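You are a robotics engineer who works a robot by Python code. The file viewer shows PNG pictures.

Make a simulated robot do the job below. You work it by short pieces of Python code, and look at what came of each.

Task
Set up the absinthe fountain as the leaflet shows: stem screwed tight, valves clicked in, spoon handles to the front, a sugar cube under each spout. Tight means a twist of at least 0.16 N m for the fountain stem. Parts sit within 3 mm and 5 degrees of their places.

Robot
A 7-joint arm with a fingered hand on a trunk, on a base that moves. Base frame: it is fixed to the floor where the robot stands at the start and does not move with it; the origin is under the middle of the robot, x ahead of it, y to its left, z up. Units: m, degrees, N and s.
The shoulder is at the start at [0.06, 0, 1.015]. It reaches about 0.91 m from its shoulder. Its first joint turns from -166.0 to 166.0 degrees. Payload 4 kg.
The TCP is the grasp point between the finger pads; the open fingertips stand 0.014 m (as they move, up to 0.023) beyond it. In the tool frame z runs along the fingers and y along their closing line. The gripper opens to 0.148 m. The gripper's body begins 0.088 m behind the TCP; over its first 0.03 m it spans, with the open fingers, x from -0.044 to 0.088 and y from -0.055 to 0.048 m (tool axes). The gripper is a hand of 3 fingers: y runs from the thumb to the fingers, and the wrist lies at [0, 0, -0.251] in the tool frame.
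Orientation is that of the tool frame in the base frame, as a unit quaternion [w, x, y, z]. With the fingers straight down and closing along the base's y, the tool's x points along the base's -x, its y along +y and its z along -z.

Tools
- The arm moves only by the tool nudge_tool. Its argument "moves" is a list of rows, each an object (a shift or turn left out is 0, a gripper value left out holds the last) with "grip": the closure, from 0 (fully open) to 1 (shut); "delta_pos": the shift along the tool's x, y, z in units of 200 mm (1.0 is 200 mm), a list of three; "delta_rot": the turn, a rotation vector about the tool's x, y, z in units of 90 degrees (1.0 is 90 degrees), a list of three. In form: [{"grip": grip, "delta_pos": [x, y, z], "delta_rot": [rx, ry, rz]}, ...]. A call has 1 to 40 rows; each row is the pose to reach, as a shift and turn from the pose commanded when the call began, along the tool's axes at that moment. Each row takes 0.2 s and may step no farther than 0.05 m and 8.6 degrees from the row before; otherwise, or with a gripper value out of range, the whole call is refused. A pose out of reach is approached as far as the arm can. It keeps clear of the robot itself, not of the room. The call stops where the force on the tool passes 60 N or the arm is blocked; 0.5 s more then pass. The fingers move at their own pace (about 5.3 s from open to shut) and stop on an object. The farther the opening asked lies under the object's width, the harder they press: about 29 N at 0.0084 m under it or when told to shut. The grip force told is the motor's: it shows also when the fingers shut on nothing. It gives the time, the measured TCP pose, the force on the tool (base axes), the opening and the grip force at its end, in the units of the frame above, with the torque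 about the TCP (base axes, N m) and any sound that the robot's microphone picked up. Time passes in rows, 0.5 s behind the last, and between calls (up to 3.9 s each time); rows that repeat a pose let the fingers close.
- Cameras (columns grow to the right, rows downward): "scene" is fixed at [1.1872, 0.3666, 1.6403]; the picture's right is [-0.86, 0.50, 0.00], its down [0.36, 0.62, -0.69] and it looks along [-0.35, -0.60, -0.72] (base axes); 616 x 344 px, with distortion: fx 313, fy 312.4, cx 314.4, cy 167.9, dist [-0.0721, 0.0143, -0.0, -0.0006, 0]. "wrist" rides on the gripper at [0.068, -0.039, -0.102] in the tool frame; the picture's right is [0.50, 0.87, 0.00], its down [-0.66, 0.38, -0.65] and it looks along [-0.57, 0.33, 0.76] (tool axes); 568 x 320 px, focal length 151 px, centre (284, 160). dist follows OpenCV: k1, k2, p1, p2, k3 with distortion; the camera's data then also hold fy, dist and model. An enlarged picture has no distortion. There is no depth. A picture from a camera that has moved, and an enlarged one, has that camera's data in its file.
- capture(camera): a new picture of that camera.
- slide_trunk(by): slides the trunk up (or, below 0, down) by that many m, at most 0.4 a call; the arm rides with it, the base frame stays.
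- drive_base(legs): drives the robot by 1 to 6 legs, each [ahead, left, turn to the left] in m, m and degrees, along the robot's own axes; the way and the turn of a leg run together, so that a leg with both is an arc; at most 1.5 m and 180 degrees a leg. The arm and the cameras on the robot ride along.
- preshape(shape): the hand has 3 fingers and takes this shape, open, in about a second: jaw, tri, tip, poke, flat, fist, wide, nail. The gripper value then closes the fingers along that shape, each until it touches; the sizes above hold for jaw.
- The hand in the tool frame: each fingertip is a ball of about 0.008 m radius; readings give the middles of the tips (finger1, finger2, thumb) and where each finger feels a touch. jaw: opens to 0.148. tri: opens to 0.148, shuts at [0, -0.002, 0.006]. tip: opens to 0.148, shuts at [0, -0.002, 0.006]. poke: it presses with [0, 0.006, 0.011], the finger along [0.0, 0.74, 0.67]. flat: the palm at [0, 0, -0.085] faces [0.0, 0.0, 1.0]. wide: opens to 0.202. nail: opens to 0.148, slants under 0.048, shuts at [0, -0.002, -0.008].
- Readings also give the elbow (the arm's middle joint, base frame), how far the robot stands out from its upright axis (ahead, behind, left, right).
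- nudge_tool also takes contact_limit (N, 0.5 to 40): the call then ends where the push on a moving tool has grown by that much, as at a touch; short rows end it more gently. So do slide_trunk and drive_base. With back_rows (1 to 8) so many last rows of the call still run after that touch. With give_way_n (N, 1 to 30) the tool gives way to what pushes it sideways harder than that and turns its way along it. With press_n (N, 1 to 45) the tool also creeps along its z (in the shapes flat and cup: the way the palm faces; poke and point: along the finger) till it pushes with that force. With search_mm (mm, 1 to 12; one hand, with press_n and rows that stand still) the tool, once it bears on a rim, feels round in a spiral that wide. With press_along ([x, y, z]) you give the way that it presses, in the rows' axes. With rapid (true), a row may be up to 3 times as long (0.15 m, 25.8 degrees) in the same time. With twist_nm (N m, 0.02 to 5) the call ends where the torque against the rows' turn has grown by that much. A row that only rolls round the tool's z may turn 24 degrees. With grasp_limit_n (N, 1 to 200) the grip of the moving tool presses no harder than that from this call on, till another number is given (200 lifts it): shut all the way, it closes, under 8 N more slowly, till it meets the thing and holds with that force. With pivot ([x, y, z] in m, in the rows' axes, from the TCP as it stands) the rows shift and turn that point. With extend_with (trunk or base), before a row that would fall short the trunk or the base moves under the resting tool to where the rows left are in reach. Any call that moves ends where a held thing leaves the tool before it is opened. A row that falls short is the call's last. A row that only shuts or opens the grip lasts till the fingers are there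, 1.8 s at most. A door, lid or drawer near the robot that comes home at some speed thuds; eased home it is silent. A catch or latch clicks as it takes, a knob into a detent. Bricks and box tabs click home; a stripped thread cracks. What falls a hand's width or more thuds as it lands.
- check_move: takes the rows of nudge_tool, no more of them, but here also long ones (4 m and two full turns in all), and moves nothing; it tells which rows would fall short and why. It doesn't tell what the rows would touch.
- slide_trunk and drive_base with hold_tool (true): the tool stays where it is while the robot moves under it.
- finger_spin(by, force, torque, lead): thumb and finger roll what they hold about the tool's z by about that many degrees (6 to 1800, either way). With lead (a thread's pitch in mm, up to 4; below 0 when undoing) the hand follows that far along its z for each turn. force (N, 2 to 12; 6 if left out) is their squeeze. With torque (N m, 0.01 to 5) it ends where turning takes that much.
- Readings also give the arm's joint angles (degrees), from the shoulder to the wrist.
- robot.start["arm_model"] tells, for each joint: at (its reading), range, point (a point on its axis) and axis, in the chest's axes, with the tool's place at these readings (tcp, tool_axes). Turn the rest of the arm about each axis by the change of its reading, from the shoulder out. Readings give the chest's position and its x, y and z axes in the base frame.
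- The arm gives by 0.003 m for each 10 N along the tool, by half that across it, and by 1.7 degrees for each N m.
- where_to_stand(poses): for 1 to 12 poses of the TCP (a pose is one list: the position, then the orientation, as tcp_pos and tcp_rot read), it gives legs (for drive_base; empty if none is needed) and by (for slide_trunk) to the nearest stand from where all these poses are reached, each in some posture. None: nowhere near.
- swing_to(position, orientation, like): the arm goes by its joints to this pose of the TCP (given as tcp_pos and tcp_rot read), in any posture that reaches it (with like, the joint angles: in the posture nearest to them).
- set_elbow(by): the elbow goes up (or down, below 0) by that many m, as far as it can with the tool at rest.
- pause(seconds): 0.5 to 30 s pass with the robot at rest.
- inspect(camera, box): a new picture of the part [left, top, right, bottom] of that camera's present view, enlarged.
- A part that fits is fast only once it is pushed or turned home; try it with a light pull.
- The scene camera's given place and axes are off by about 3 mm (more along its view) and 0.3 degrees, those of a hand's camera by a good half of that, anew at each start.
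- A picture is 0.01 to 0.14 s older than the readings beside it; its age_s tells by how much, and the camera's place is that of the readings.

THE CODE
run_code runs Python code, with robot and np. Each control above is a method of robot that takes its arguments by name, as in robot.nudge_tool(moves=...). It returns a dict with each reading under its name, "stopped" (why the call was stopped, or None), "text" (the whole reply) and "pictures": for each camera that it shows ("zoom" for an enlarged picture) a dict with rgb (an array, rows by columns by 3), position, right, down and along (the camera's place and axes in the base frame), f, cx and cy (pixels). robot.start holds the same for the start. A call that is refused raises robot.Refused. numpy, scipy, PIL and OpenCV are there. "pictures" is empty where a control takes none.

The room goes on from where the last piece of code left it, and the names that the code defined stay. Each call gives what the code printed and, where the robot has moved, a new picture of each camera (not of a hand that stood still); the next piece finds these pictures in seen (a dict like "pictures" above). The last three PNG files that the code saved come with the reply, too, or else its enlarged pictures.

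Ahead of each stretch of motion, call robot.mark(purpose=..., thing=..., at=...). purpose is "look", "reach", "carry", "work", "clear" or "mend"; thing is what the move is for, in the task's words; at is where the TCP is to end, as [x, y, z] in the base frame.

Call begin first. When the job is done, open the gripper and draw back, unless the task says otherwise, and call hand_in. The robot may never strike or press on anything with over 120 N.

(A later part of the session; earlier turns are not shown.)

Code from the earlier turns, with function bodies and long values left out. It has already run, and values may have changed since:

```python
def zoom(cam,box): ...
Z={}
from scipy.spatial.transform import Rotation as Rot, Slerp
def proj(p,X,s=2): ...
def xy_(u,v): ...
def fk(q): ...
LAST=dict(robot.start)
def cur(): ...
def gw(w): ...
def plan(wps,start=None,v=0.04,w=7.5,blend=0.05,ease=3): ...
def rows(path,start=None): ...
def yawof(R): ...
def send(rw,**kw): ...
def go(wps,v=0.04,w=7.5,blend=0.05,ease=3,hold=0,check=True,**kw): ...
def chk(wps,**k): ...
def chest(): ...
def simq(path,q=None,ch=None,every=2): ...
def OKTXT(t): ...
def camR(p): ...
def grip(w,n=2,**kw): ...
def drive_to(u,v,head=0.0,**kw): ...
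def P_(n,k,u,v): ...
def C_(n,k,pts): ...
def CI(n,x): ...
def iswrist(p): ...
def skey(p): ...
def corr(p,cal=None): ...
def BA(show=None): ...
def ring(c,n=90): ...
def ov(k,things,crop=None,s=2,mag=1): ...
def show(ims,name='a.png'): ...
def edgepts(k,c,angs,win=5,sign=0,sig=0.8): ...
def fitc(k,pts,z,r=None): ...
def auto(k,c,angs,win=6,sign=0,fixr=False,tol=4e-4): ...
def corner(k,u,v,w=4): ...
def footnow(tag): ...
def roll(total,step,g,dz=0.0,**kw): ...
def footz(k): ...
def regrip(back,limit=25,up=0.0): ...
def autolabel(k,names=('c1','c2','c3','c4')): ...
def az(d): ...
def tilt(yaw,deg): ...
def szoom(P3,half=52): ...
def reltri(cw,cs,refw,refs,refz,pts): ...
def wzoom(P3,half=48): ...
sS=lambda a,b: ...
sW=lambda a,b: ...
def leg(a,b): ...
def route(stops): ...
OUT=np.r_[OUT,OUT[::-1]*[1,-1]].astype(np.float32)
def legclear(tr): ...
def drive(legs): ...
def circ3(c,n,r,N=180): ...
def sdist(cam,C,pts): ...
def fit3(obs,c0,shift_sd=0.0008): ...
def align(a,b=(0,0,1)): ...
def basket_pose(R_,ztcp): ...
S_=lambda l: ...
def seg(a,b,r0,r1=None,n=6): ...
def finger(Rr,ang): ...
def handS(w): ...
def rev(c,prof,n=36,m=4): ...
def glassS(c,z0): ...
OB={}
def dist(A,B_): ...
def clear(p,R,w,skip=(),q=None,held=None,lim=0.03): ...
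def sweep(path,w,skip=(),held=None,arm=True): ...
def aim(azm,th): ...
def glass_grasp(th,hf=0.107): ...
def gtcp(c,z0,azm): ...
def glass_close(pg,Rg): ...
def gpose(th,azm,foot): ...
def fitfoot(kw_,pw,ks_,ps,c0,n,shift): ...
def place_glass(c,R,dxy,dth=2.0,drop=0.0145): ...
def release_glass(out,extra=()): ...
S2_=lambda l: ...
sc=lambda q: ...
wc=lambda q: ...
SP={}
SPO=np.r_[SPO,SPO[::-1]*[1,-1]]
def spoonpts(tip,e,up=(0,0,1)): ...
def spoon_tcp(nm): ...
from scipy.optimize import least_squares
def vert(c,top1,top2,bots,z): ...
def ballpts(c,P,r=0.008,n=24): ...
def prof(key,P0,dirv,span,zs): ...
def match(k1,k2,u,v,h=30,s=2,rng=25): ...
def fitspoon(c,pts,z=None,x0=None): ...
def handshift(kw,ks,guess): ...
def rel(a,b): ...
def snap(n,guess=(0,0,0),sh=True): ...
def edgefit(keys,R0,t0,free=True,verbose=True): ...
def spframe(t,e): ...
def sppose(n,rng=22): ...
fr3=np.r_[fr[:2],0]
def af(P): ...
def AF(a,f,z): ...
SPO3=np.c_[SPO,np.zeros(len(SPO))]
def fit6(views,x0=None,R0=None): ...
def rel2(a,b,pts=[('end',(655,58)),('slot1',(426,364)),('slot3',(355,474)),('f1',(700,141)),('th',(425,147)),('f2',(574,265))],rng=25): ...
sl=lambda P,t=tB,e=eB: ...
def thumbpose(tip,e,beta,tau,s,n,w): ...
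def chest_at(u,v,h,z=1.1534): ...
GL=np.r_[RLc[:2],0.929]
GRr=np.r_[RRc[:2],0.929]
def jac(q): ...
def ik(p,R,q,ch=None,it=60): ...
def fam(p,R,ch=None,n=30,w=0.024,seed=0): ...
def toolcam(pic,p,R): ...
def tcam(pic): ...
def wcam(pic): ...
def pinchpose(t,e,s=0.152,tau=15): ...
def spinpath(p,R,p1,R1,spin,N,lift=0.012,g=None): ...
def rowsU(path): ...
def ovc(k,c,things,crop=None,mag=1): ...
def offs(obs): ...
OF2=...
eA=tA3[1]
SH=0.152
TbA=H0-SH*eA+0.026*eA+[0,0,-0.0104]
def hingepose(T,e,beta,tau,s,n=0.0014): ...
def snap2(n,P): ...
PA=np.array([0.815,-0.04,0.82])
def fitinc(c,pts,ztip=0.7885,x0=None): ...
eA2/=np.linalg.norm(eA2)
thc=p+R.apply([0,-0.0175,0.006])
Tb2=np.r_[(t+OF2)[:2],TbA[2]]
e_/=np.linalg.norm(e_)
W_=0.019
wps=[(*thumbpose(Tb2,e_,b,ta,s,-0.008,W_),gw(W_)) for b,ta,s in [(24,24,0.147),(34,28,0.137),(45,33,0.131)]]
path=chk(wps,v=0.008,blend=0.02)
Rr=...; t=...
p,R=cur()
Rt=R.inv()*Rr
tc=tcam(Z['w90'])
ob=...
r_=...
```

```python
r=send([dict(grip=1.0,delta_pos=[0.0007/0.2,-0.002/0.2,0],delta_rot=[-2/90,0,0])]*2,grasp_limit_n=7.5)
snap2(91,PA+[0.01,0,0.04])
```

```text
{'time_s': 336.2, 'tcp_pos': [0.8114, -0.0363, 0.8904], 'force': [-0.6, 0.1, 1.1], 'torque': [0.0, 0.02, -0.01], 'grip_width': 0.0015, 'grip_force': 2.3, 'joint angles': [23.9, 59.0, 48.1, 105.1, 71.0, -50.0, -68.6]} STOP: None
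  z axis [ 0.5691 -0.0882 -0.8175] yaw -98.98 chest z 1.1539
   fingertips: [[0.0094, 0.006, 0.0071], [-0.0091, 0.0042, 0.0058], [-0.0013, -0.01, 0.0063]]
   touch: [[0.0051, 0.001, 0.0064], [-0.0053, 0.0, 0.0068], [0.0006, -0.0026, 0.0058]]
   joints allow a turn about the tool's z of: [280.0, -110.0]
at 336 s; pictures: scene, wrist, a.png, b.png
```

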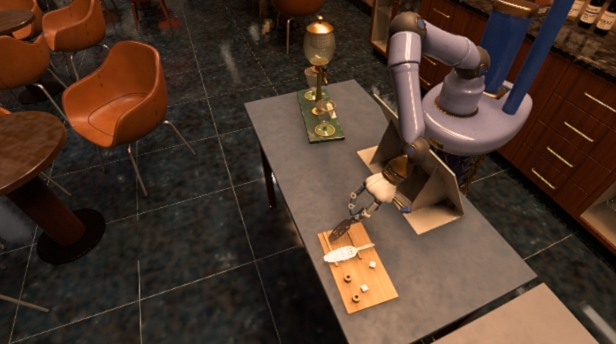

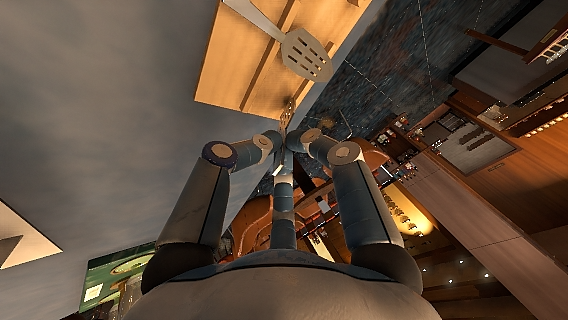

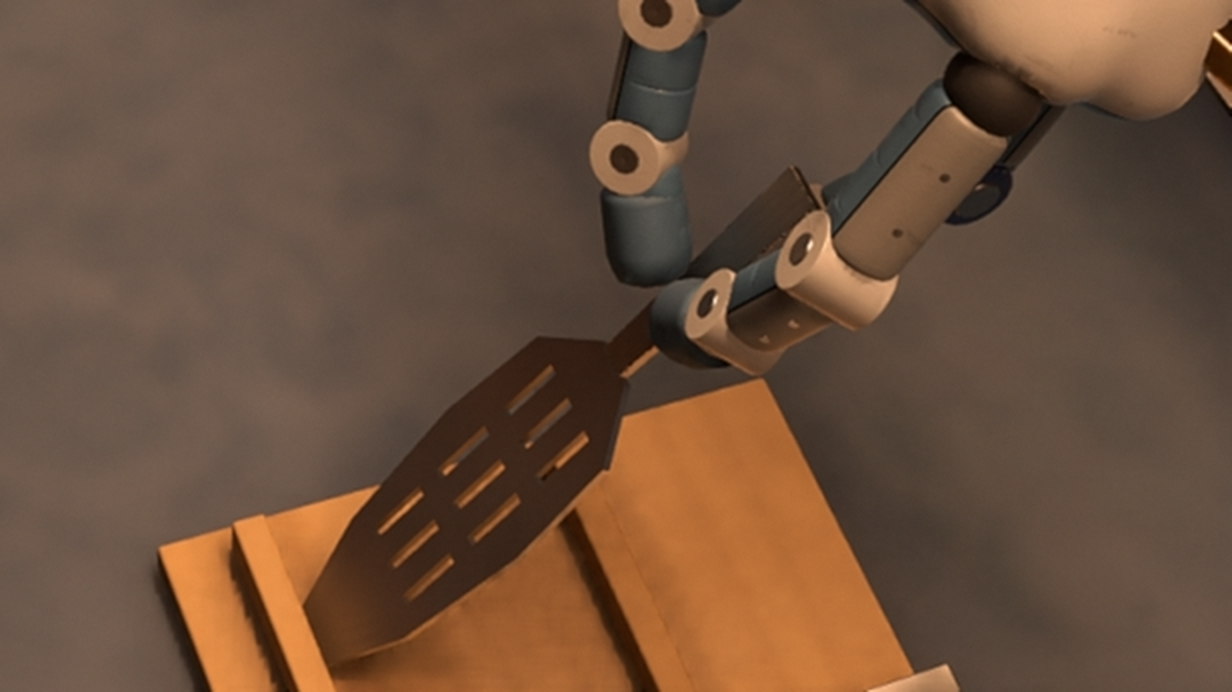

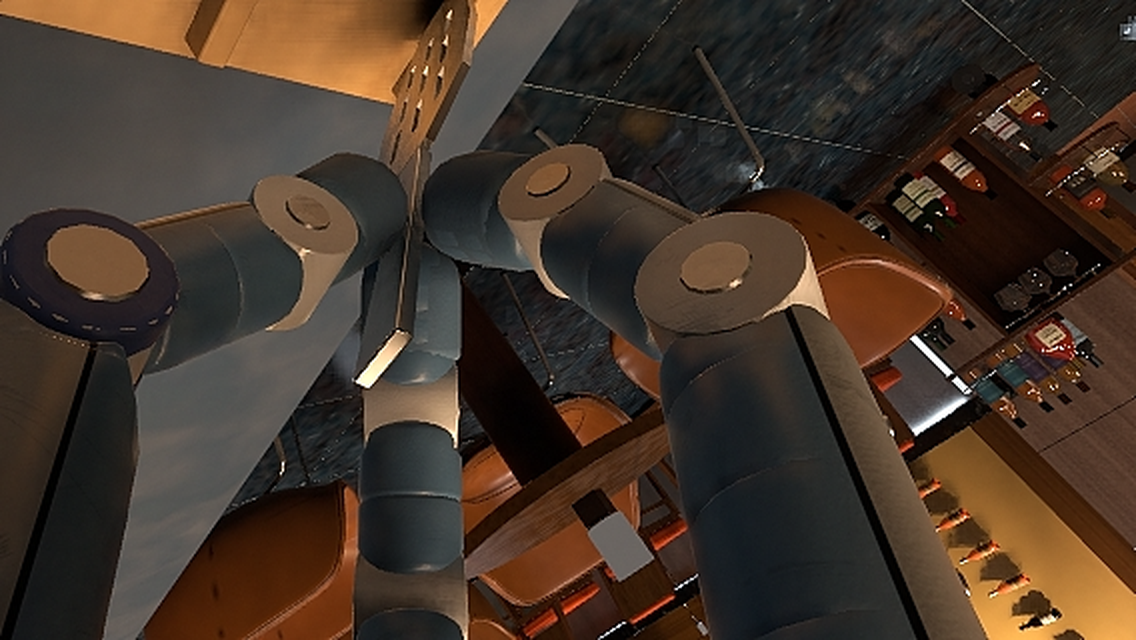

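```python
r=send([dict(grip=1.0)]*2,grasp_limit_n=14)
snap2(92,PA+[0.01,0,0.04])
for nm,G in (('L',GL),('R',GRr)):
    print(nm);R_=aim(az(-fr3),95);fam(G+0.08*fr3+[0,0,0.004],R_,n=24)
```

```text
{'time_s': 337.1, 'tcp_pos': [0.8117, -0.0365, 0.8901], 'force': [-0.1, -0.1, 0.5], 'torque': [0.02, -0.01, -0.04], 'grip_width': 0.0042, 'grip_force': 9.8, 'joint angles': [23.9, 59.0, 48.1, 105.0, 71.0, -50.0, -68.6]} STOP: None
  z axis [ 0.5689 -0.0908 -0.8174] yaw -99.03 chest z 1.1538
   mean force: [-0.08, -0.11, 0.35]
   fingertips: [[0.0055, 0.0052, 0.0037], [-0.0073, 0.0036, 0.0048], [0.0001, -0.0093, 0.0062]]
   touch: [[0.0027, 0.0006, 0.0049], [-0.0021, 0.0008, 0.0053], [-0.0002, -0.0041, 0.0053]]
   joints allow a turn about the tool's z of: [280.0, -110.0]
L
(90, array([  81.,   74.,   -1.,  135.,  -56., -114.,  -23.]), array([0.07, 0.32, 1.21]))
(90, array([111.,  79.,  20., 135., 110.,  87., 143.]), array([-0.08,  0.27,  1.18]))
(90, array([  80.,   74.,   -2.,  135.,  -55., -115.,  -23.]), array([0.08, 0.32, 1.21]))
(90, array([102.,  76.,  13., 135., -66., -96., -34.]), array([-0.03,  0.28,  1.2 ]))
(90, array([ 80.,  74.,  -2., 135., 124., 115., 157.]), array([0.07, 0.32, 1.21]))
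(90, array([  81.,   74.,   -2.,  135.,  -56., -114.,  -23.]), array([0.07, 0.32, 1.21]))
(90, array([  81.,   74.,   -1.,  135.,  -56., -114.,  -23.]), array([0.07, 0.32, 1.21]))
(90, array([164., 115.,  45., 135.,  93.,  23., 128.]), array([-0.31,  0.41,  0.99]))
R
(253, array([ -45.,  -84., -141.,   92.,   76.,   58., -167.]), array([-0.21,  0.29,  1.16]))
(253, array([106.,  73.,   1.,  92., -73., -90.,  14.]), array([-0.07,  0.28,  1.21]))
(253, array([ -45.,  -84., -141.,   92., -104.,  -58.,   13.]), array([-0.21,  0.29,  1.16]))
(253, array([ -45.,  -84., -141.,   92., -104.,  -58.,   13.]), array([-0.21,  0.29,  1.16]))
(253, array([ 146.,   96.,   55.,   92., -125.,  -43.,   22.]), array([-0.26,  0.32,  1.1 ]))
(253, array([ -48.,  -81., -146.,   92.,  -99.,  -63.,   12.]), array([-0.2 ,  0.29,  1.17]))
(253, array([ -45.,  -84., -141.,   92., -104.,  -58.,   13.]), array([-0.21,  0.29,  1.16]))
(253, array([ -45.,  -84., -141.,   92.,   76.,   58., -167.]), array([-0.21,  0.29,  1.16]))
(247, array([100.,  74.,  -7.,  92., -68., -96.,  16.]), array([-0.04,  0.28,  1.21]))
(246, array([ 100.,   74.,   -7.,   92.,  113.,   96., -164.]), array([-0.03,  0.28,  1.21]))
(240, array([ 96.,  74., -11.,  92., -64., -99.,  17.]), array([-0.02,  0.28,  1.21]))
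at 337 s; pictures: scene, wrist, a.png, b.png
```

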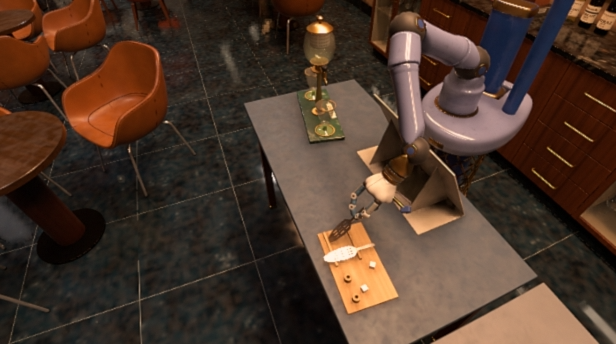

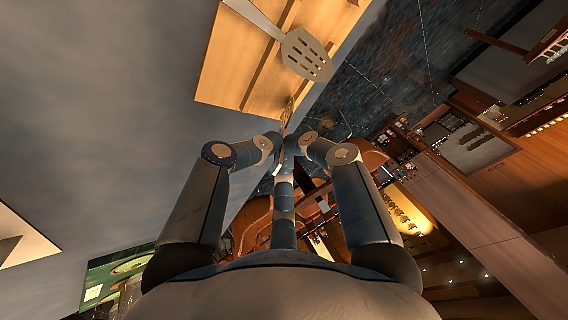

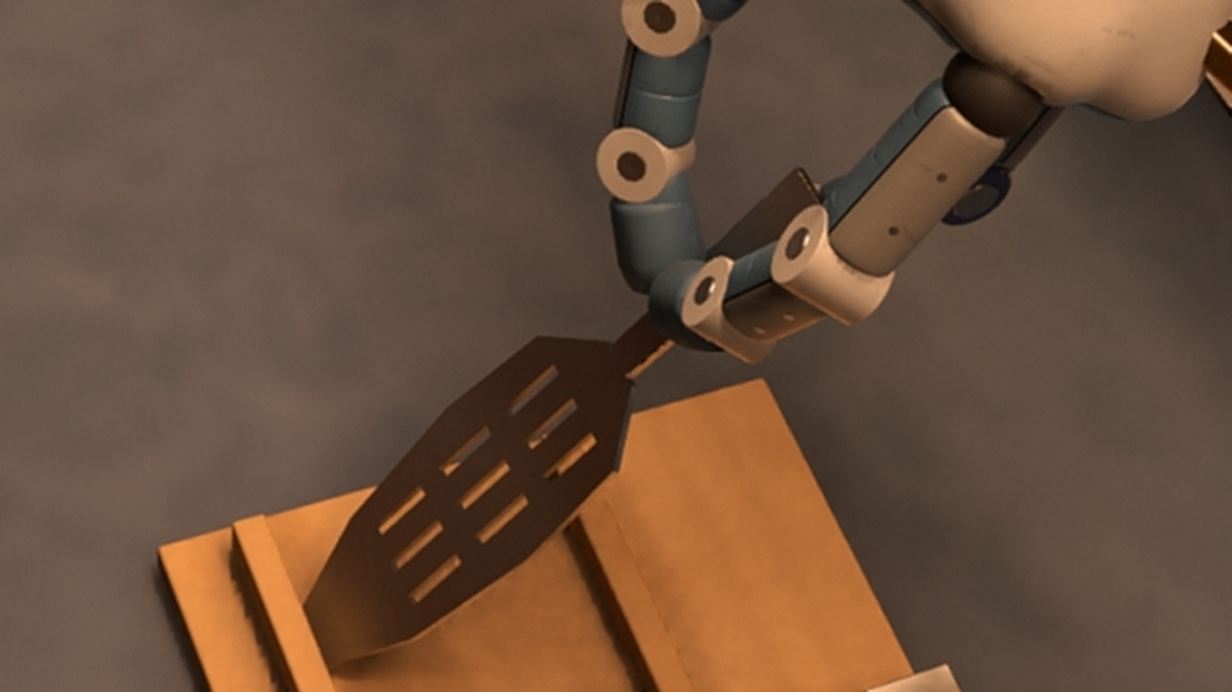

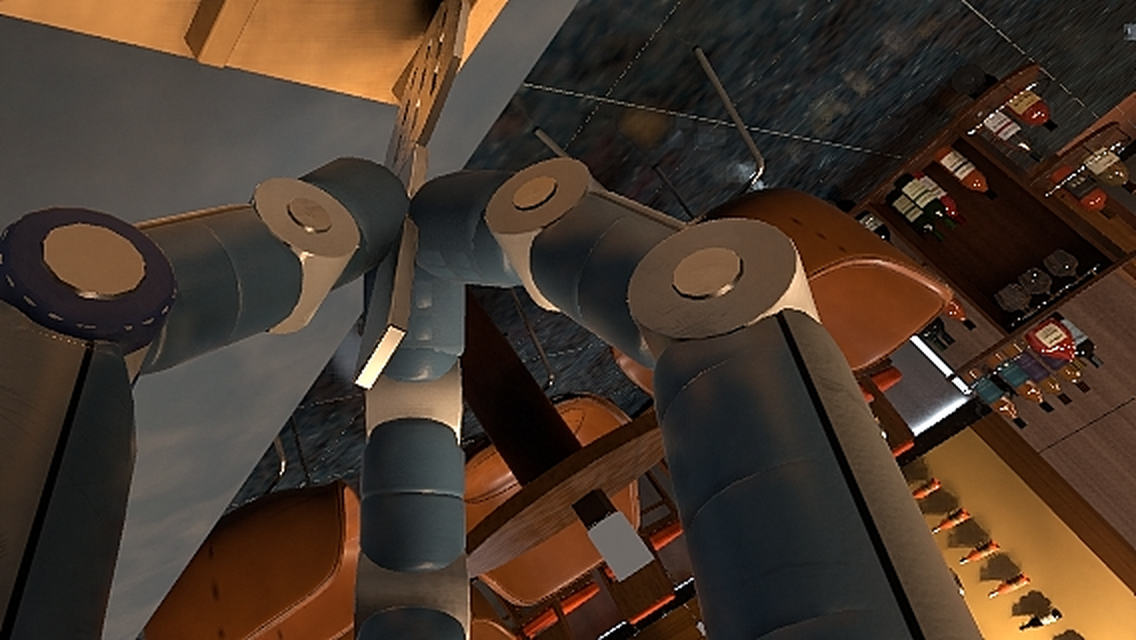

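```python
p,R=cur();robot.mark(purpose='carry',thing='spoon',at=[float(x) for x in GRr+0.08*fr3+[0,0,0.004]])
wps=[(p+[0.002,0,0.02],aim(az(-e_),37),None),(p+[0.012,-0.002,0.05],aim(az(-e_),45),None)]
sweep(plan(wps,v=0.01),0.005)
r=go(wps,v=0.01,w=3,blend=0.01)
snap2(93,PA+[0.02,0,0.07])
```

```text
q end [ 24.  54.  48. 110.  62. -54. -60.] worst {}
{'time_s': 339.1, 'tcp_pos': [0.8229, -0.0377, 0.9413], 'force': [0.1, 0.2, -0.1], 'torque': [0.02, 0.03, -0.01], 'grip_width': 0.0032, 'grip_force': 9.5, 'joint angles': [23.1, 53.5, 47.8, 109.6, 62.8, -53.7, -59.4]} STOP: None
  z axis [ 0.6976 -0.1115 -0.7077] yaw -99.05 chest z 1.1538
   fingertips: [[0.0056, 0.004, 0.0057], [-0.0073, 0.0036, 0.0048], [0.0001, -0.0093, 0.0062]]
   touch: [[0.0038, 0.0006, 0.0045], [-0.0028, -0.0006, 0.0052], [0.0016, -0.0036, 0.0057]]
   joints allow a turn about the tool's z of: [280.0, -330.0]
at 339 s; pictures: scene, wrist, a.png, b.png
```

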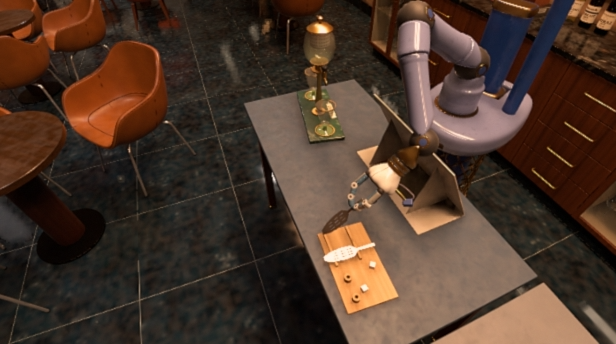

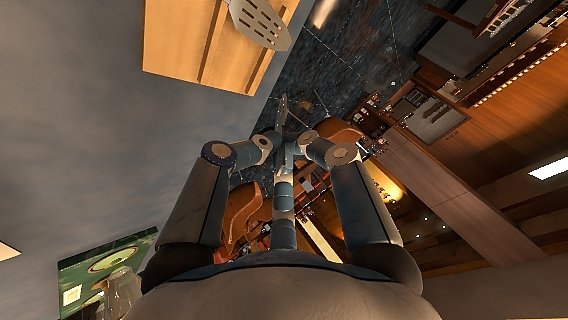

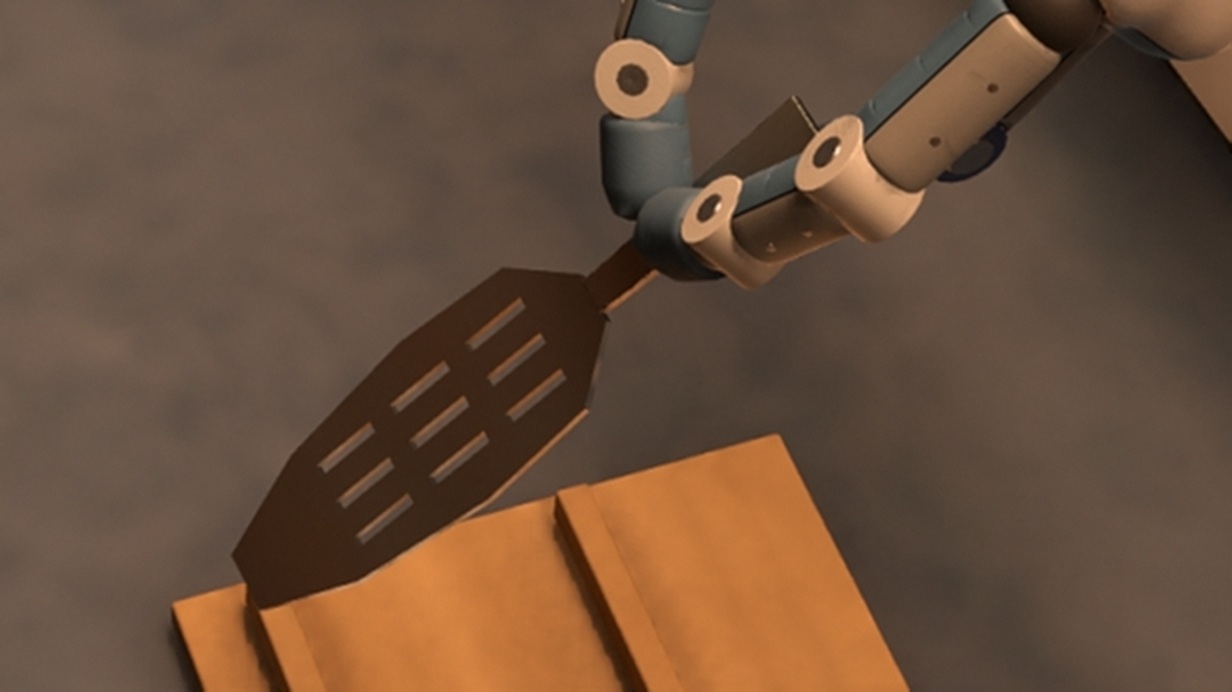

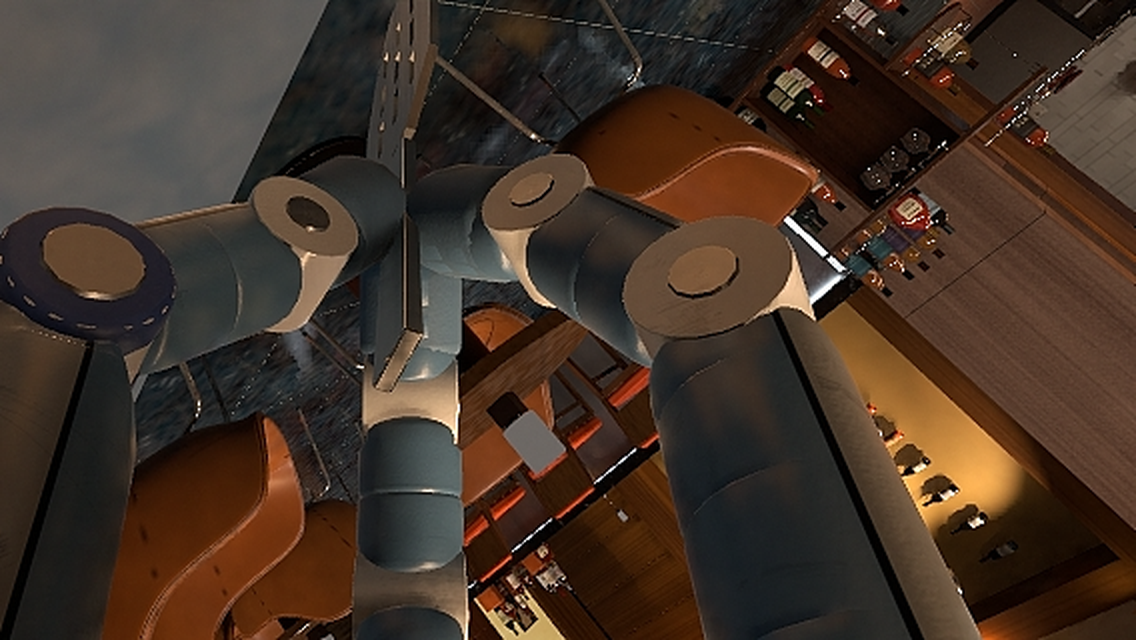

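```python
def fithand(ks,ps,kw=None,pw=None,off=None,wt=1.0):
    """spoon pose in tool frame from scene (outline idx->uv) and wrist ((s,l,n)->uv) points"""
    p,R=cur();cs_=corr(Z[ks]);tc=tcam(Z[kw]) if kw else None;R0=Rot.from_matrix(np.array([[0,0,-1],[-1,0,0],[0,1,0]]).T)
    def mk(x): Rt=R0*Rot.from_rotvec(x[3:6]);return x[:3]-Rt.apply([0.128,0,-0.0006]),Rt
    def f(x):
        t,Rt=mk(x);S=p-OF2+x[6:9]+R.apply(t+Rt.apply(SPO3));o=[proj(cs_,S[i])-uv for i,uv in ps.items()]
        if kw: o+=[wt*(proj(tc,t+Rt.apply(k))-uv) for k,uv in pw.items()]
        return np.concatenate(o+[x[6:9]*1200,(x[:2]-[0,-0.002])*1000])
    r_=least_squares(f,np.r_[0,-0.002,0.005,np.zeros(6)],loss='soft_l1',x_scale=0.001);x=r_.x
    print('s=128 at',x[:3].round(4),'roll,droop,yaw',np.round(np.degrees(x[3:6])*[1,-1,1],1),'shift',np.round(x[6:]*1000,1),'rms',np.sqrt((r_.fun**2).mean()).round(2));return mk(x)
ENDK=[(0.1625,-0.0057,-0.002),(0.1625,-0.0057,0.0008),(0.1625,0.0057,-0.002),(0.1625,0.0057,0.0008)]
tT,RT=fithand('s93',{0:(231,556),13:(258,609),3:(501,266),10:(586,409),6:(792,96),5:(585,278),8:(604,308),12:(360,580),1:(293,456),2:(396,346),11:(488,499)},'w93',dict(zip(ENDK+[(0.0886,-0.0183,-0.002),(0.1028,-0.0061,-0.002)],[(406,330),(422,335),(375,385),(389,390),(429,44),(405,135)])),wt=0.6)
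t,e=SP['B'];pB,RB=pinchpose(t+OF2,e)
Rh=aim(az(-fr3),92)
key=[('pickB',pB,RB),('R',GRr+0.08*fr3,Rh),('Rback',GRr+0.19*fr3+[0,0,0.04],Rh),('L',GL+0.08*fr3,Rh),('Lback',GL+0.19*fr3+[0,0,0.04],Rh),('over',np.r_[xy_(0.22,0.45),1.15],aim(-20,75))]
for b in [(-0.28,0.66,12),(-0.31,0.68,12),(-0.31,0.68,-20),(-0.33,0.70,-20)]:
    print(b)
    for nm,p_,R_ in key:
        q,err=ik(p_,R_,[20,60,30,80,70,-40,-60] if nm=='pickB' else [70+b[2],70,0,100,-50,-70,10],chest_at(*b));print('  ',nm,np.round(q),round(err,1),clear(p_,R_,0.005,lim=0.04))
```

```text
s=128 at [-0.0007 -0.0017  0.0067] roll,droop,yaw [ 7.7 -0.9 -2.2] shift [-0.2  0.7 -0.7] rms 1.6
(-0.28, 0.66, 12)
   pickB [  16.   81.   45.   54.  113.  -53. -123.] 0.0 {}
   R [ 91.  81.  -1.  65. -63. -76.  30.] 0.0 {'f1-gR': 26.8, 'f2-gR': 26.9, 'th-gR': 26.1}
   Rback [ 99.  70.  -5.  85. -68. -87.  26.] 0.0 {}
   L [ 77.  69.   9. 116. -42. -89.  -9.] 0.0 {'f1-gL': 26.8, 'f2-gL': 26.9, 'th-gL': 26.1, 'cam-leaflet': 28.2}
   Lback [  85.   62.    2.  134.  -54. -100.  -14.] 0.0 {}
   over [ 70.   9.  10. 143. -36. -50.  16.] 0.0 {}
(-0.31, 0.68, 12)
   pickB [  15.   86.   47.   42.  115.  -56. -133.] 0.0 {}
   R [ 89.  86.  -0.  54. -63. -72.  36.] 0.2 {'f1-gR': 26.8, 'f2-gR': 26.9, 'th-gR': 26.1}
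   Rback [ 97.  72.  -4.  78. -67. -83.  29.] 0.0 {}
   L [ 76.  69.  10. 109. -41. -85.  -6.] 0.0 {'f1-gL': 26.8, 'f2-gL': 26.9, 'th-gL': 26.1, 'cam-leaflet': 28.2}
   Lback [ 83.  61.   4. 129. -50. -96. -10.] 0.1 {}
   over [ 69.  13.  10. 136. -36. -47.  16.] 0.0 {}
(-0.31, 0.68, -20)
   pickB [ -22.   89.   52.   34.  111.  -60. -133.] 0.0 {}
   R [ 57.  81.   0.  66. -61. -74.  28.] 0.0 {'f1-gR': 26.8, 'f2-gR': 26.9, 'th-gR': 26.1}
   Rback [ 65.  69.  -4.  87. -66. -85.  23.] 0.1 {}
   L [ 42.  69.  11. 114. -38. -88. -10.] 0.0 {'f1-gL': 26.8, 'f2-gL': 26.9, 'th-gL': 26.1, 'cam-leaflet': 28.2}
   Lback [ 50.  62.   5. 134. -49. -99. -14.] 0.0 {}
   over [ 35.  11.  12. 140. -29. -47.  12.] 0.0 {}
(-0.33, 0.7, -20)
   pickB [ -25.   94.   55.   19.  114.  -63. -144.] 0.2 {}
   R [ 56.  85.   0.  56. -61. -71.  33.] 0.1 {'f1-gR': 26.8, 'f2-gR': 26.9, 'th-gR': 26.1}
   Rback [ 64.  71.  -3.  80. -65. -82.  27.] 0.1 {}
   L [ 42.  70.  11. 108. -38. -84.  -7.] 0.0 {'f1-gL': 26.8, 'f2-gL': 26.9, 'th-gL': 26.1, 'cam-leaflet': 28.2}
   Lback [ 49.  61.   6. 129. -47. -95. -11.] 0.2 {}
   over [ 35.  14.  12. 135. -31. -46.  14.] 0.0 {}
at 339 s; pictures: none, as the robot has not moved
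```

```python
def heldspoon(tT,RT):
    P=[[s,l*np.interp(s,SPO[:7,0],SPO[:7,1]),0] for s in np.linspace(0,0.11,12) for l in (-1,0,1)];return np.c_[tT+RT.apply(P),np.full(len(P),0.002)]
HS=heldspoon(tT,RT);U=lambda u,v,z:np.r_[xy_(u,v),z];AZF=az(-fr3)
Rlev=spframe(None,fr3)*RT.inv();print(Rlev.apply([0,0,1]),Rlev.apply([1,0,0]))
wpsA=[(U(0.42,0.66,1.06),aim(-12,35),None),(U(0.27,0.45,1.14),aim(-18,25),None),(U(0.12,0.36,1.13),aim(AZF,30),None),(U(0.08,0.17,1.05),aim(AZF,58),None),(AF(-0.135,0.19,0.975),Rlev*Rot.from_euler('x',5,degrees=True),None),(AF(-0.135,0.11,0.958),Rlev,None)]
path=chk(wpsA,v=0.032,w=5,blend=0.08);sweep(path,0.005,held=HS)
q=np.array(LAST['joint angles'])
for i,(p_,R_,g) in enumerate(path):
    q,err=ik(p_,R_,q)
    if i%3==0: print(i,np.round(q),round(err,1),clear(p_,R_,0.005,q=q,held=HS,lim=0.06))
```

```text
[ 0.9538 -0.3    -0.0138] [0.2991 0.9447 0.1346]
38 rows: every row is in reach
fingertips at the last pose, as now bent (base frame): [[0.443, -0.721, 0.962], [0.439, -0.733, 0.961], [0.443, -0.725, 0.949]]
q end [ 148.   85.   52.   97.   56.   43. -145.] worst {'held-gR': (27.0, 37)}
0 [ 25.  52.  48. 111.  64. -53. -60.] 0.0 {'body-leaflet': 55.4, 'arm-leaflet': 55.4}
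3 [ 37.  41.  52. 118.  73. -44. -68.] 0.0 {}
6 [ 53.  28.  56. 122.  92. -32. -88.] 0.1 {}
9 [  79.   18.   70.  126.  119.  -26. -118.] 0.1 {}
12 [ 120.   19.  100.  129.  137.  -31. -143.] 0.1 {}
15 [ 139.   32.  113.  129.  136.  -44. -152.] 0.0 {}
18 [ 156.   45.  121.  134.  132.  -51. -160.] 0.0 {}
21 [ 164.   64.  121.  137.  123.  -61. -166.] 0.0 {}
24 [ 154.  110.  130.  135.   97.  -90. -172.] 0.1 {}
27 [ 159.  118.  122.  135.   84.  -80. -172.] 65.9 {}
30 [ 164.  118.  108.  130.   76.  -59. -172.] 105.4 {'held-gR': 53.6}
33 [ 156.   72.   49.  105.   52.   46. -139.] 0.0 {'held-gR': 40.0}
36 [ 149.   83.   51.   98.   55.   44. -145.] 0.0 {'held-pipeR': 49.1, 'held-gR': 28.3}
at 339 s; pictures: scene, wrist
```

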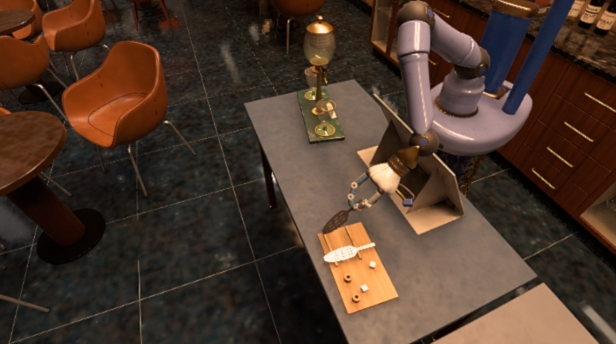

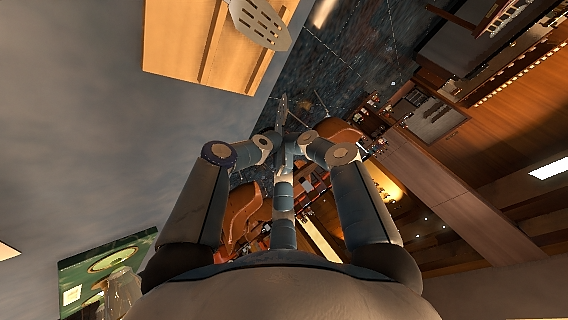

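```python
Z['room2']=zoom('scene',[336,20,616,280]);c=corr(Z['room2'])
def basepts(u,v,h):
    a=np.radians(h);M=np.array([[np.cos(a),-np.sin(a)],[np.sin(a),np.cos(a)]]);return np.c_[np.asarray(OUT).reshape(-1,2)@M.T+xy_(u,v),np.zeros(len(OUT))]
show([ov('room2',[basepts(-0.38,0.42,12),[U(-0.9,v,0) for v in np.arange(-0.6,1.2,0.05)]])]);print(np.asarray(OUT).reshape(-1,2).round(2).tolist())
```

```text
[[0.25999999046325684, 0.0], [0.25, 0.10000000149011612], [0.2199999988079071, 0.1599999964237213], [0.20000000298023224, 0.2199999988079071], [0.15000000596046448, 0.25999999046325684], [0.019999999552965164, 0.25999999046325684], [-0.20000000298023224, 0.20000000298023224], [-0.3499999940395355, 0.05000000074505806], [-0.3499999940395355, -0.05000000074505806], [-0.20000000298023224, -0.20000000298023224], [0.019999999552965164, -0.25999999046325684], [0.15000000596046448, -0.25999999046325684], [0.20000000298023224, -0.2199999988079071], [0.2199999988079071, -0.1599999964237213], [0.25, -0.10000000149011612], [0.25999999046325684, -0.0]]
at 339 s; pictures: a.png
```

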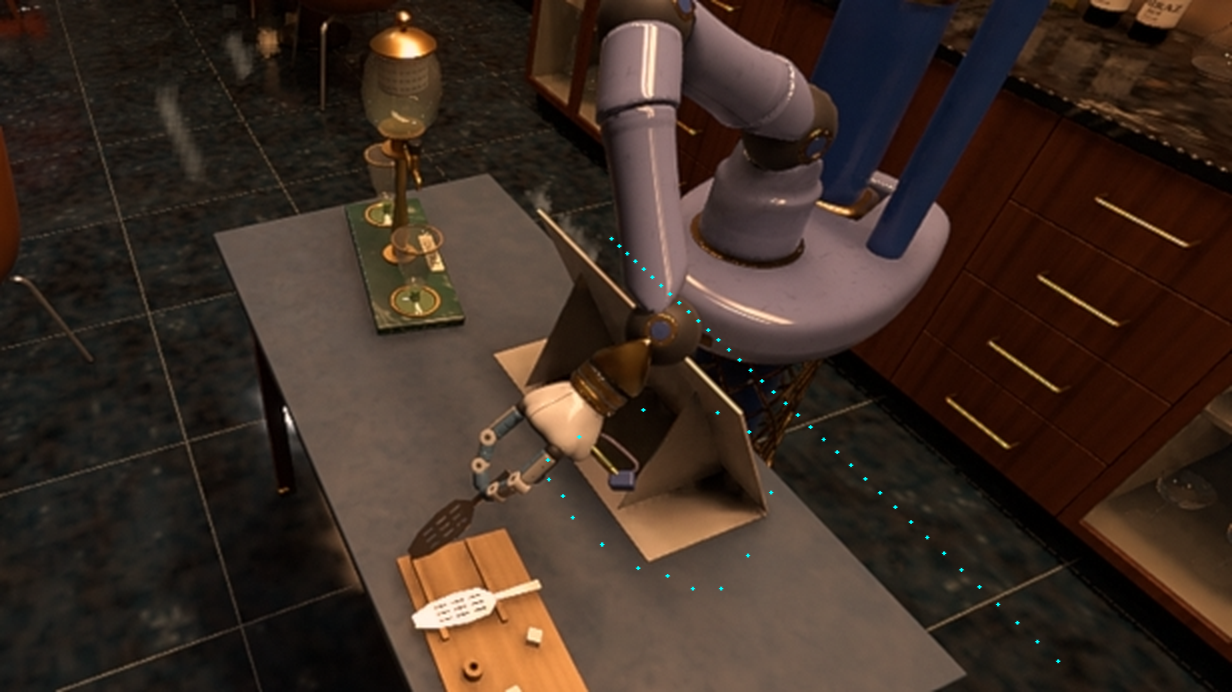

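```python
def simpath(path,q,ch=None,held=None,w=0.005,every=4,lim=0.05):
    cp,cR=ch or chest();worst={}
    for i,(p_,R_,g) in enumerate(path):
        q,err=ik(p_,R_,q,ch);c=clear(p_,R_,w,held=held,lim=lim)
        pts=fk(q)[2]@cR.T+cp;A=np.r_[seg(pts[1],pts[3],0.06,n=12),seg(pts[3],pts[5],0.055,0.048,n=12)]
        for o in ('leaflet','urn'):
            d=float(dist(A,OB[o]))
            if d<lim: c['arm-'+o]=round(d*1000,1)
        for k,d in c.items():
            if d<worst.get(k,(999,))[0]: worst[k]=(d,i)
        if i%every==0 or i==len(path)-1 or err>1: print(i,np.round(q),round(err,1))
    print(worst);return q
p,R=cur();w1=[(U(0.47,0.83,1.05),aim(-12,55),None),(U(0.45,0.74,1.16),aim(-16,68),None)]
path=chk(w1,v=0.03,w=4);q=simpath(path,np.array(LAST['joint angles']),held=HS)
BR=(-0.37,0.42,12.4);ch=chest_at(*BR);d=ch[0]-chest()[0];d[2]=0
print([clear(w1[-1][0]+d*k,w1[-1][1],0.005,held=HS,lim=0.08) for k in np.linspace(0,1,6)])
w2=[(U(0.10,0.42,1.13),aim(AZF,75),None),(AF(-0.11,0.21,1.02),Rlev*Rot.from_euler('x',5,degrees=True),None),(AF(-0.135,0.16,0.97),Rlev,None),(AF(-0.135,0.10,0.955),Rlev,None)]
path=plan(w2,start=(w1[-1][0]+d,w1[-1][1]),v=0.03,w=4,blend=0.06);q=simpath(path,q,ch,held=HS)
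legs,tr=route([BR]);print(legs,legclear(tr))
```

```text
11 rows: every row is in reach
fingertips at the last pose, as now bent (base frame): [[0.813, -0.14, 1.162], [0.809, -0.152, 1.162], [0.808, -0.145, 1.149]]
0 [ 23.  52.  48. 110.  63. -54. -59.] 0.1
4 [ 27.  41.  51. 114.  64. -57. -58.] 0.0
8 [ 38.  25.  55. 124.  61. -55. -51.] 0.0
10 [ 41.  21.  56. 126.  60. -53. -49.] 0.0
{}
[{}, {}, {}, {}, {'th-leaflet': 77.8}, {}]
0 [ 42.  20.  56. 128.  59. -53. -47.] 0.0
4 [ 57.   8.  59. 147.  43. -53. -26.] 3.3
5 [ 72.  11.  73. 147.  45. -54. -31.] 26.0
6 [ 83.  19.  84. 147.  47. -59. -38.] 46.4
7 [ 88.  25.  86. 147.  44. -61. -43.] 63.8
8 [ 95.  31.  86. 147.  37. -59. -46.] 77.4
9 [105.  43.  84. 147.  23. -56. -52.] 83.4
10 [115.  62.  81. 147.   7. -51. -63.] 80.2
11 [124.  77.  78. 147.  -3. -46. -72.] 69.2
12 [132.  85.  76. 147.  -9. -41. -77.] 53.6
13 [137.  89.  74. 147. -12. -37. -80.] 35.6
14 [142.  92.  72. 147. -15. -35. -80.] 15.9
16 [147.  97.  70. 142. -20. -26. -79.] 0.0
20 [139. 117.  72. 119. -33. -14. -81.] 0.0
22 [134. 118.  74. 114. -35. -15. -79.] 0.0
{'held-urn': (41.5, 12), 'held-pipeR': (40.0, 19), 'held-gR': (24.0, 22), 'th-gR': (47.6, 22)}
[[-0.2703322387531047, -0.08172778652527467, 0.0]] [0.2204]
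at 339 s; pictures: scene, wrist
```

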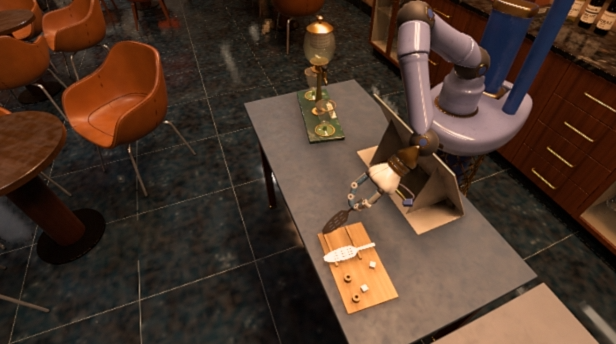

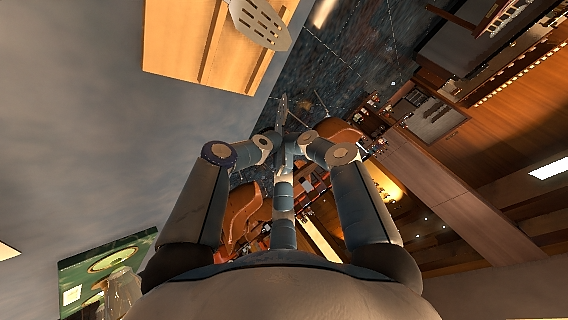

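```python
w1=[(U(0.47,0.83,1.05),aim(-12,55),None),(U(0.47,0.70,1.16),aim(-17,70),None)]
path=plan(w1,v=0.03,w=4);q1_=simpath(path,np.array(LAST['joint angles']),held=HS,every=20)
BR=(-0.52,0.38,12.4);ch=chest_at(*BR);d=ch[0]-chest()[0];d[2]=0
print([clear(w1[-1][0]+d*k,w1[-1][1],0.005,held=HS,lim=0.08) for k in np.linspace(0,1,6)])
w2=[(AF(0.0,0.22,1.09),aim(AZF,80),None),(AF(-0.135,0.19,0.985),Rlev,None),(AF(-0.135,0.10,0.955),Rlev,None)]
path=plan(w2,start=(w1[-1][0]+d,w1[-1][1]),v=0.03,w=4,blend=0.06);q=simpath(path,q1_,ch,held=HS)
legs,tr=route([BR]);print(legs,legclear(tr))
```

```text
0 [ 23.  52.  48. 110.  63. -54. -59.] 0.1
11 [ 46.  22.  54. 126.  53. -52. -46.] 0.2
{}
[{}, {}, {}, {'th-leaflet': 76.9}, {}, {'held-leaflet': 74.4}]
0 [ 47.  22.  53. 127.  50. -52. -44.] 0.0
4 [ 60.  26.  49. 135.  25. -56. -30.] 0.0
8 [ 71.  37.  41. 135.  -1. -64. -23.] 0.0
12 [ 80.  55.  32. 124. -27. -69. -15.] 0.0
16 [ 78.  69.  29. 102. -36. -64.  -8.] 0.0
18 [ 75.  72.  30.  95. -36. -61.  -7.] 0.1
{'held-urn': (32.0, 8), 'held-pipeR': (38.6, 15), 'held-gR': (24.0, 18), 'th-gR': (47.6, 18)}
[[-0.42491812012697955, -0.06747277758587666, 0.0]] [0.2518]
at 339 s; pictures: none, as the robot has not moved
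```

```python
r=go(w1,v=0.03,w=4)
assert not r['stopped']
r=drive(legs)
snap2(94,cur()[0]+[0.04,-0.01,-0.01])
```

```text
{'time_s': 341.9, 'tcp_pos': [0.8197, -0.1873, 1.1593], 'force': [0.7, 0.3, -1.3], 'torque': [0.02, 0.03, 0.0], 'grip_width': 0.0026, 'grip_force': 9.8, 'joint angles': [46.3, 22.0, 54.5, 126.3, 52.5, -51.8, -46.3]} STOP: None
  z axis [ 0.8988 -0.2746 -0.3418] yaw -106.88 chest z 1.1524
   fingertips: [[0.0078, 0.0029, 0.0058], [-0.0073, 0.0029, 0.0056], [0.0011, -0.0081, 0.0052]]
   touch: [[0.0051, -0.0012, 0.0056], [-0.0017, -0.0008, 0.0056], [0.0016, -0.0032, 0.0059]]
   joints allow a turn about the tool's z of: [300.0, -130.0]
{'time_s': 344.7, 'tcp_pos': [0.4103, -0.3464, 1.1586], 'force': [0.2, -0.9, -0.1], 'torque': [0.0, 0.02, 0.02], 'grip_width': 0.0031, 'grip_force': 9.6, 'joint angles': [46.1, 22.2, 54.5, 126.2, 52.6, -51.9, -46.3]} STOP: None
  z axis [ 0.8958 -0.2825 -0.343 ] yaw -107.42 chest z 1.1528
   fingertips: [[0.008, 0.0025, 0.0045], [-0.0065, 0.0028, 0.0048], [0.0011, -0.0081, 0.0052]]
   touch: [[0.0048, -0.0015, 0.0039], [-0.0018, -0.0014, 0.004], [0.0016, -0.0028, 0.0058]]
  base [-0.2172, -0.3703, 12.1] [-0.5326  0.3765] [0.637, 0.333, 0.318, 0.304]
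at 345 s; pictures: scene, wrist, a.png, b.png
```

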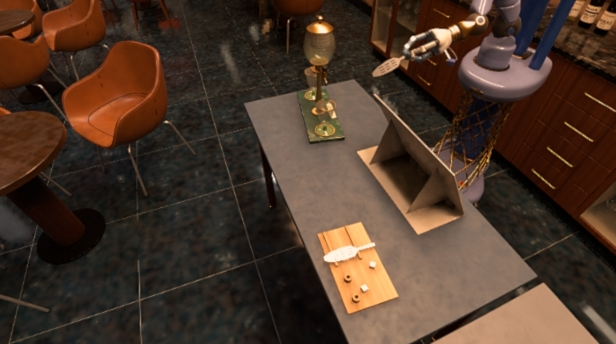

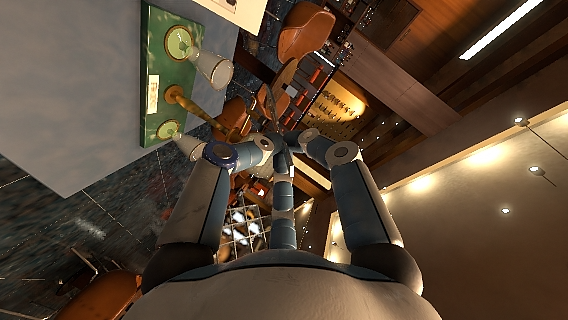

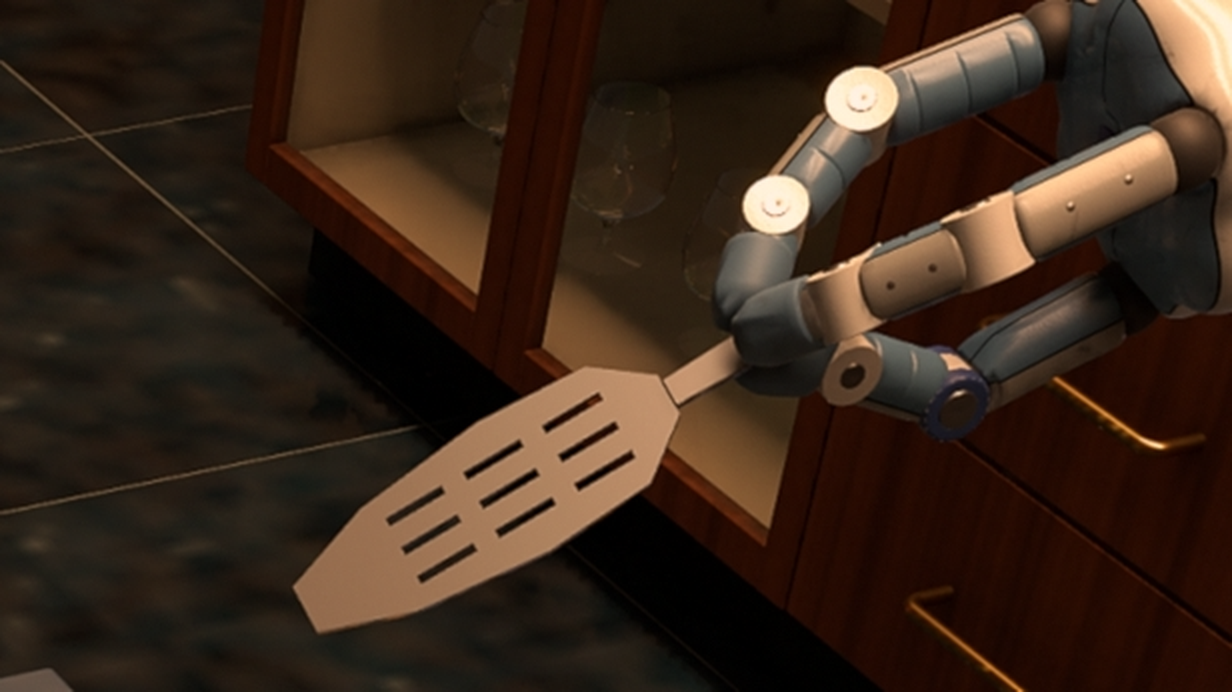

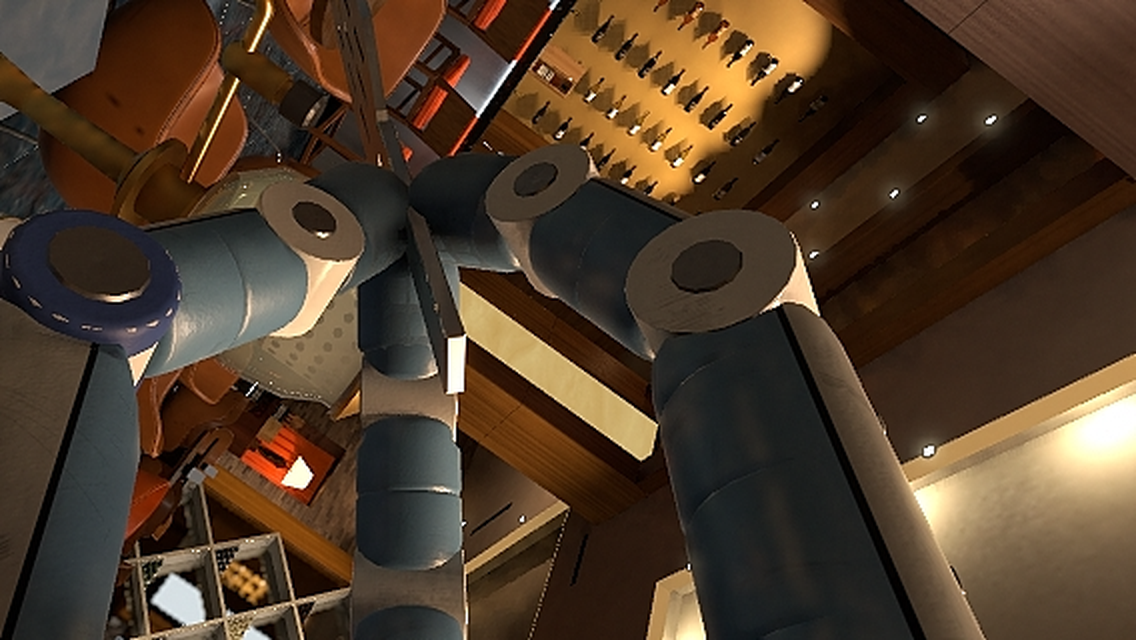

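```python
tT,RT=fithand('s94',{0:(293,589),13:(317,633),3:(587,367),10:(650,484),5:(664,379),8:(680,403),12:(419,612),1:(359,509),2:(473,424),11:(551,553)},'w94',dict(zip(ENDK+[(0.1032,-0.0039,-0.002),(0.1032,-0.0039,0.0008)],[(448,337),(465,337),(448,392),(463,392),(377,123),(388,121)])),wt=0.6)
p,R=cur();Rw=R*RT;print('world e',Rw.apply([1,0,0]),az(Rw.apply([1,0,0])),'left',Rw.apply([0,1,0]))
Rlev=spframe(None,fr3)*RT.inv();print(Rlev.as_matrix().T,az(Rlev.apply([0,0,1])))
```

```text
s=128 at [ 0.0028 -0.0023  0.0057] roll,droop,yaw [31.1 11.5 -0.2] shift [-0.2 -0.3  1.7] rms 1.48
world e [-0.7994  0.3117  0.5136] 158.69909778433484 left [-0.0434 -0.8826  0.468 ]
[[ 0.2362  0.8257  0.5123]
 [-0.3509 -0.4192  0.8373]
 [ 0.9061 -0.3776  0.1907]] -22.620583186292933
at 345 s; pictures: none, as the robot has not moved
```

```python
HS=heldspoon(tT,RT)
def tcp_for(G,dz,df=0.0,pitch=0.0):
    """TCP so that spoon point s=54 (lower face) is at G+dz, df further to the front"""
    Rs_=spframe(None,fr3)*Rot.from_euler('y',-pitch,degrees=True);R_=Rs_*RT.inv()
    return G+[0,0,dz]+df*fr3-R_.apply(tT+RT.apply([0.054,0,-0.002])),R_
w2=[(AF(0.0,0.235,1.09),tcp_for(GRr,0,0,18)[1],None),(*tcp_for(GRr,0.045,0.11,5),None),(*tcp_for(GRr,0.028,0.012,0),None)]
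path=chk(w2,v=0.025,w=3,blend=0.06);q=simpath(path,np.array(LAST['joint angles']),held=HS)
```

```text
25 rows: every row is in reach
fingertips at the last pose, as now bent (base frame): [[0.458, -0.729, 0.965], [0.454, -0.741, 0.958], [0.46, -0.731, 0.952]]
0 [ 47.  22.  54. 127.  51. -52. -44.] 0.2
4 [ 57.  26.  54. 134.  33. -58. -25.] 0.0
8 [ 66.  34.  51. 137.  17. -66. -10.] 0.0
12 [ 74.  44.  46. 136.   1. -72.   0.] 0.0
16 [ 78.  59.  35. 125. -21. -78.   4.] 0.0
20 [ 77.  72.  30. 106. -33. -78.  10.] 0.0
24 [ 71.  81.  31.  85. -34. -73.  14.] 0.2
{'held-gR': (29.3, 24), 'held-pipeR': (41.9, 21), 'th-gR': (40.9, 24), 'f2-gR': (48.3, 24)}
at 345 s; pictures: scene, wrist
```

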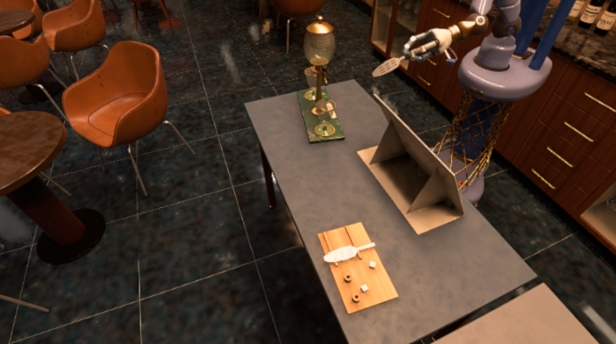

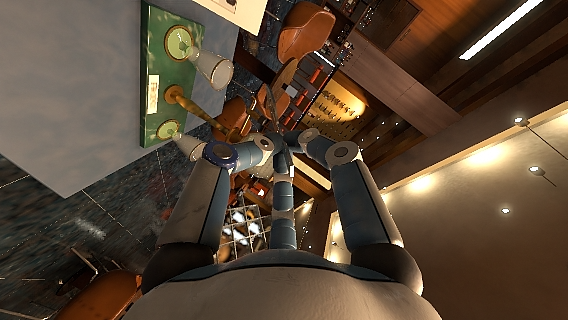

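```python
r=go(w2,v=0.025,w=3,blend=0.06)
def rim(G,r_=0.0406,n=36): a=np.linspace(0,2*np.pi,n,endpoint=False);return G+r_*np.c_[np.cos(a),np.sin(a),0*a]
def snap3(n,G):
    Z['w%d'%n]=zoom('wrist',[194,72,374,190]);Z['s%d'%n]=szoom(G+0.02*fr3+[0,0,0.01],40);p,R=cur();S=p+R.apply(tT+RT.apply(SPO3))
    show([ov('s%d'%n,[rim(G),S-OF2])],'a.png');show([ovc('w%d'%n,wcam(Z['w%d'%n]),[rim(G)+OF2,S])],'b.png')
snap3(95,GRr)
```

```text
{'time_s': 350.2, 'tcp_pos': [0.4515, -0.7349, 0.9554], 'force': [0.5, -0.3, 0.1], 'torque': [0.06, 0.05, 0.01], 'grip_width': 0.0048, 'grip_force': 9.8, 'joint angles': [71.0, 81.4, 30.6, 85.6, -34.5, -72.8, 13.9]} STOP: None
  z axis [ 0.9073 -0.3737  0.1924] yaw -105.71 chest z 1.1519
   fingertips: [[0.0072, 0.0037, 0.0048], [-0.0066, 0.003, 0.005], [0.0011, -0.0081, 0.0052]]
   touch: [[0.0047, 0.0, 0.0034], [-0.0018, -0.0004, 0.0035], [0.0023, -0.0027, 0.0059]]
   joints allow a turn about the tool's z of: [190.0, -270.0]
at 350 s; pictures: scene, wrist, a.png, b.png
```

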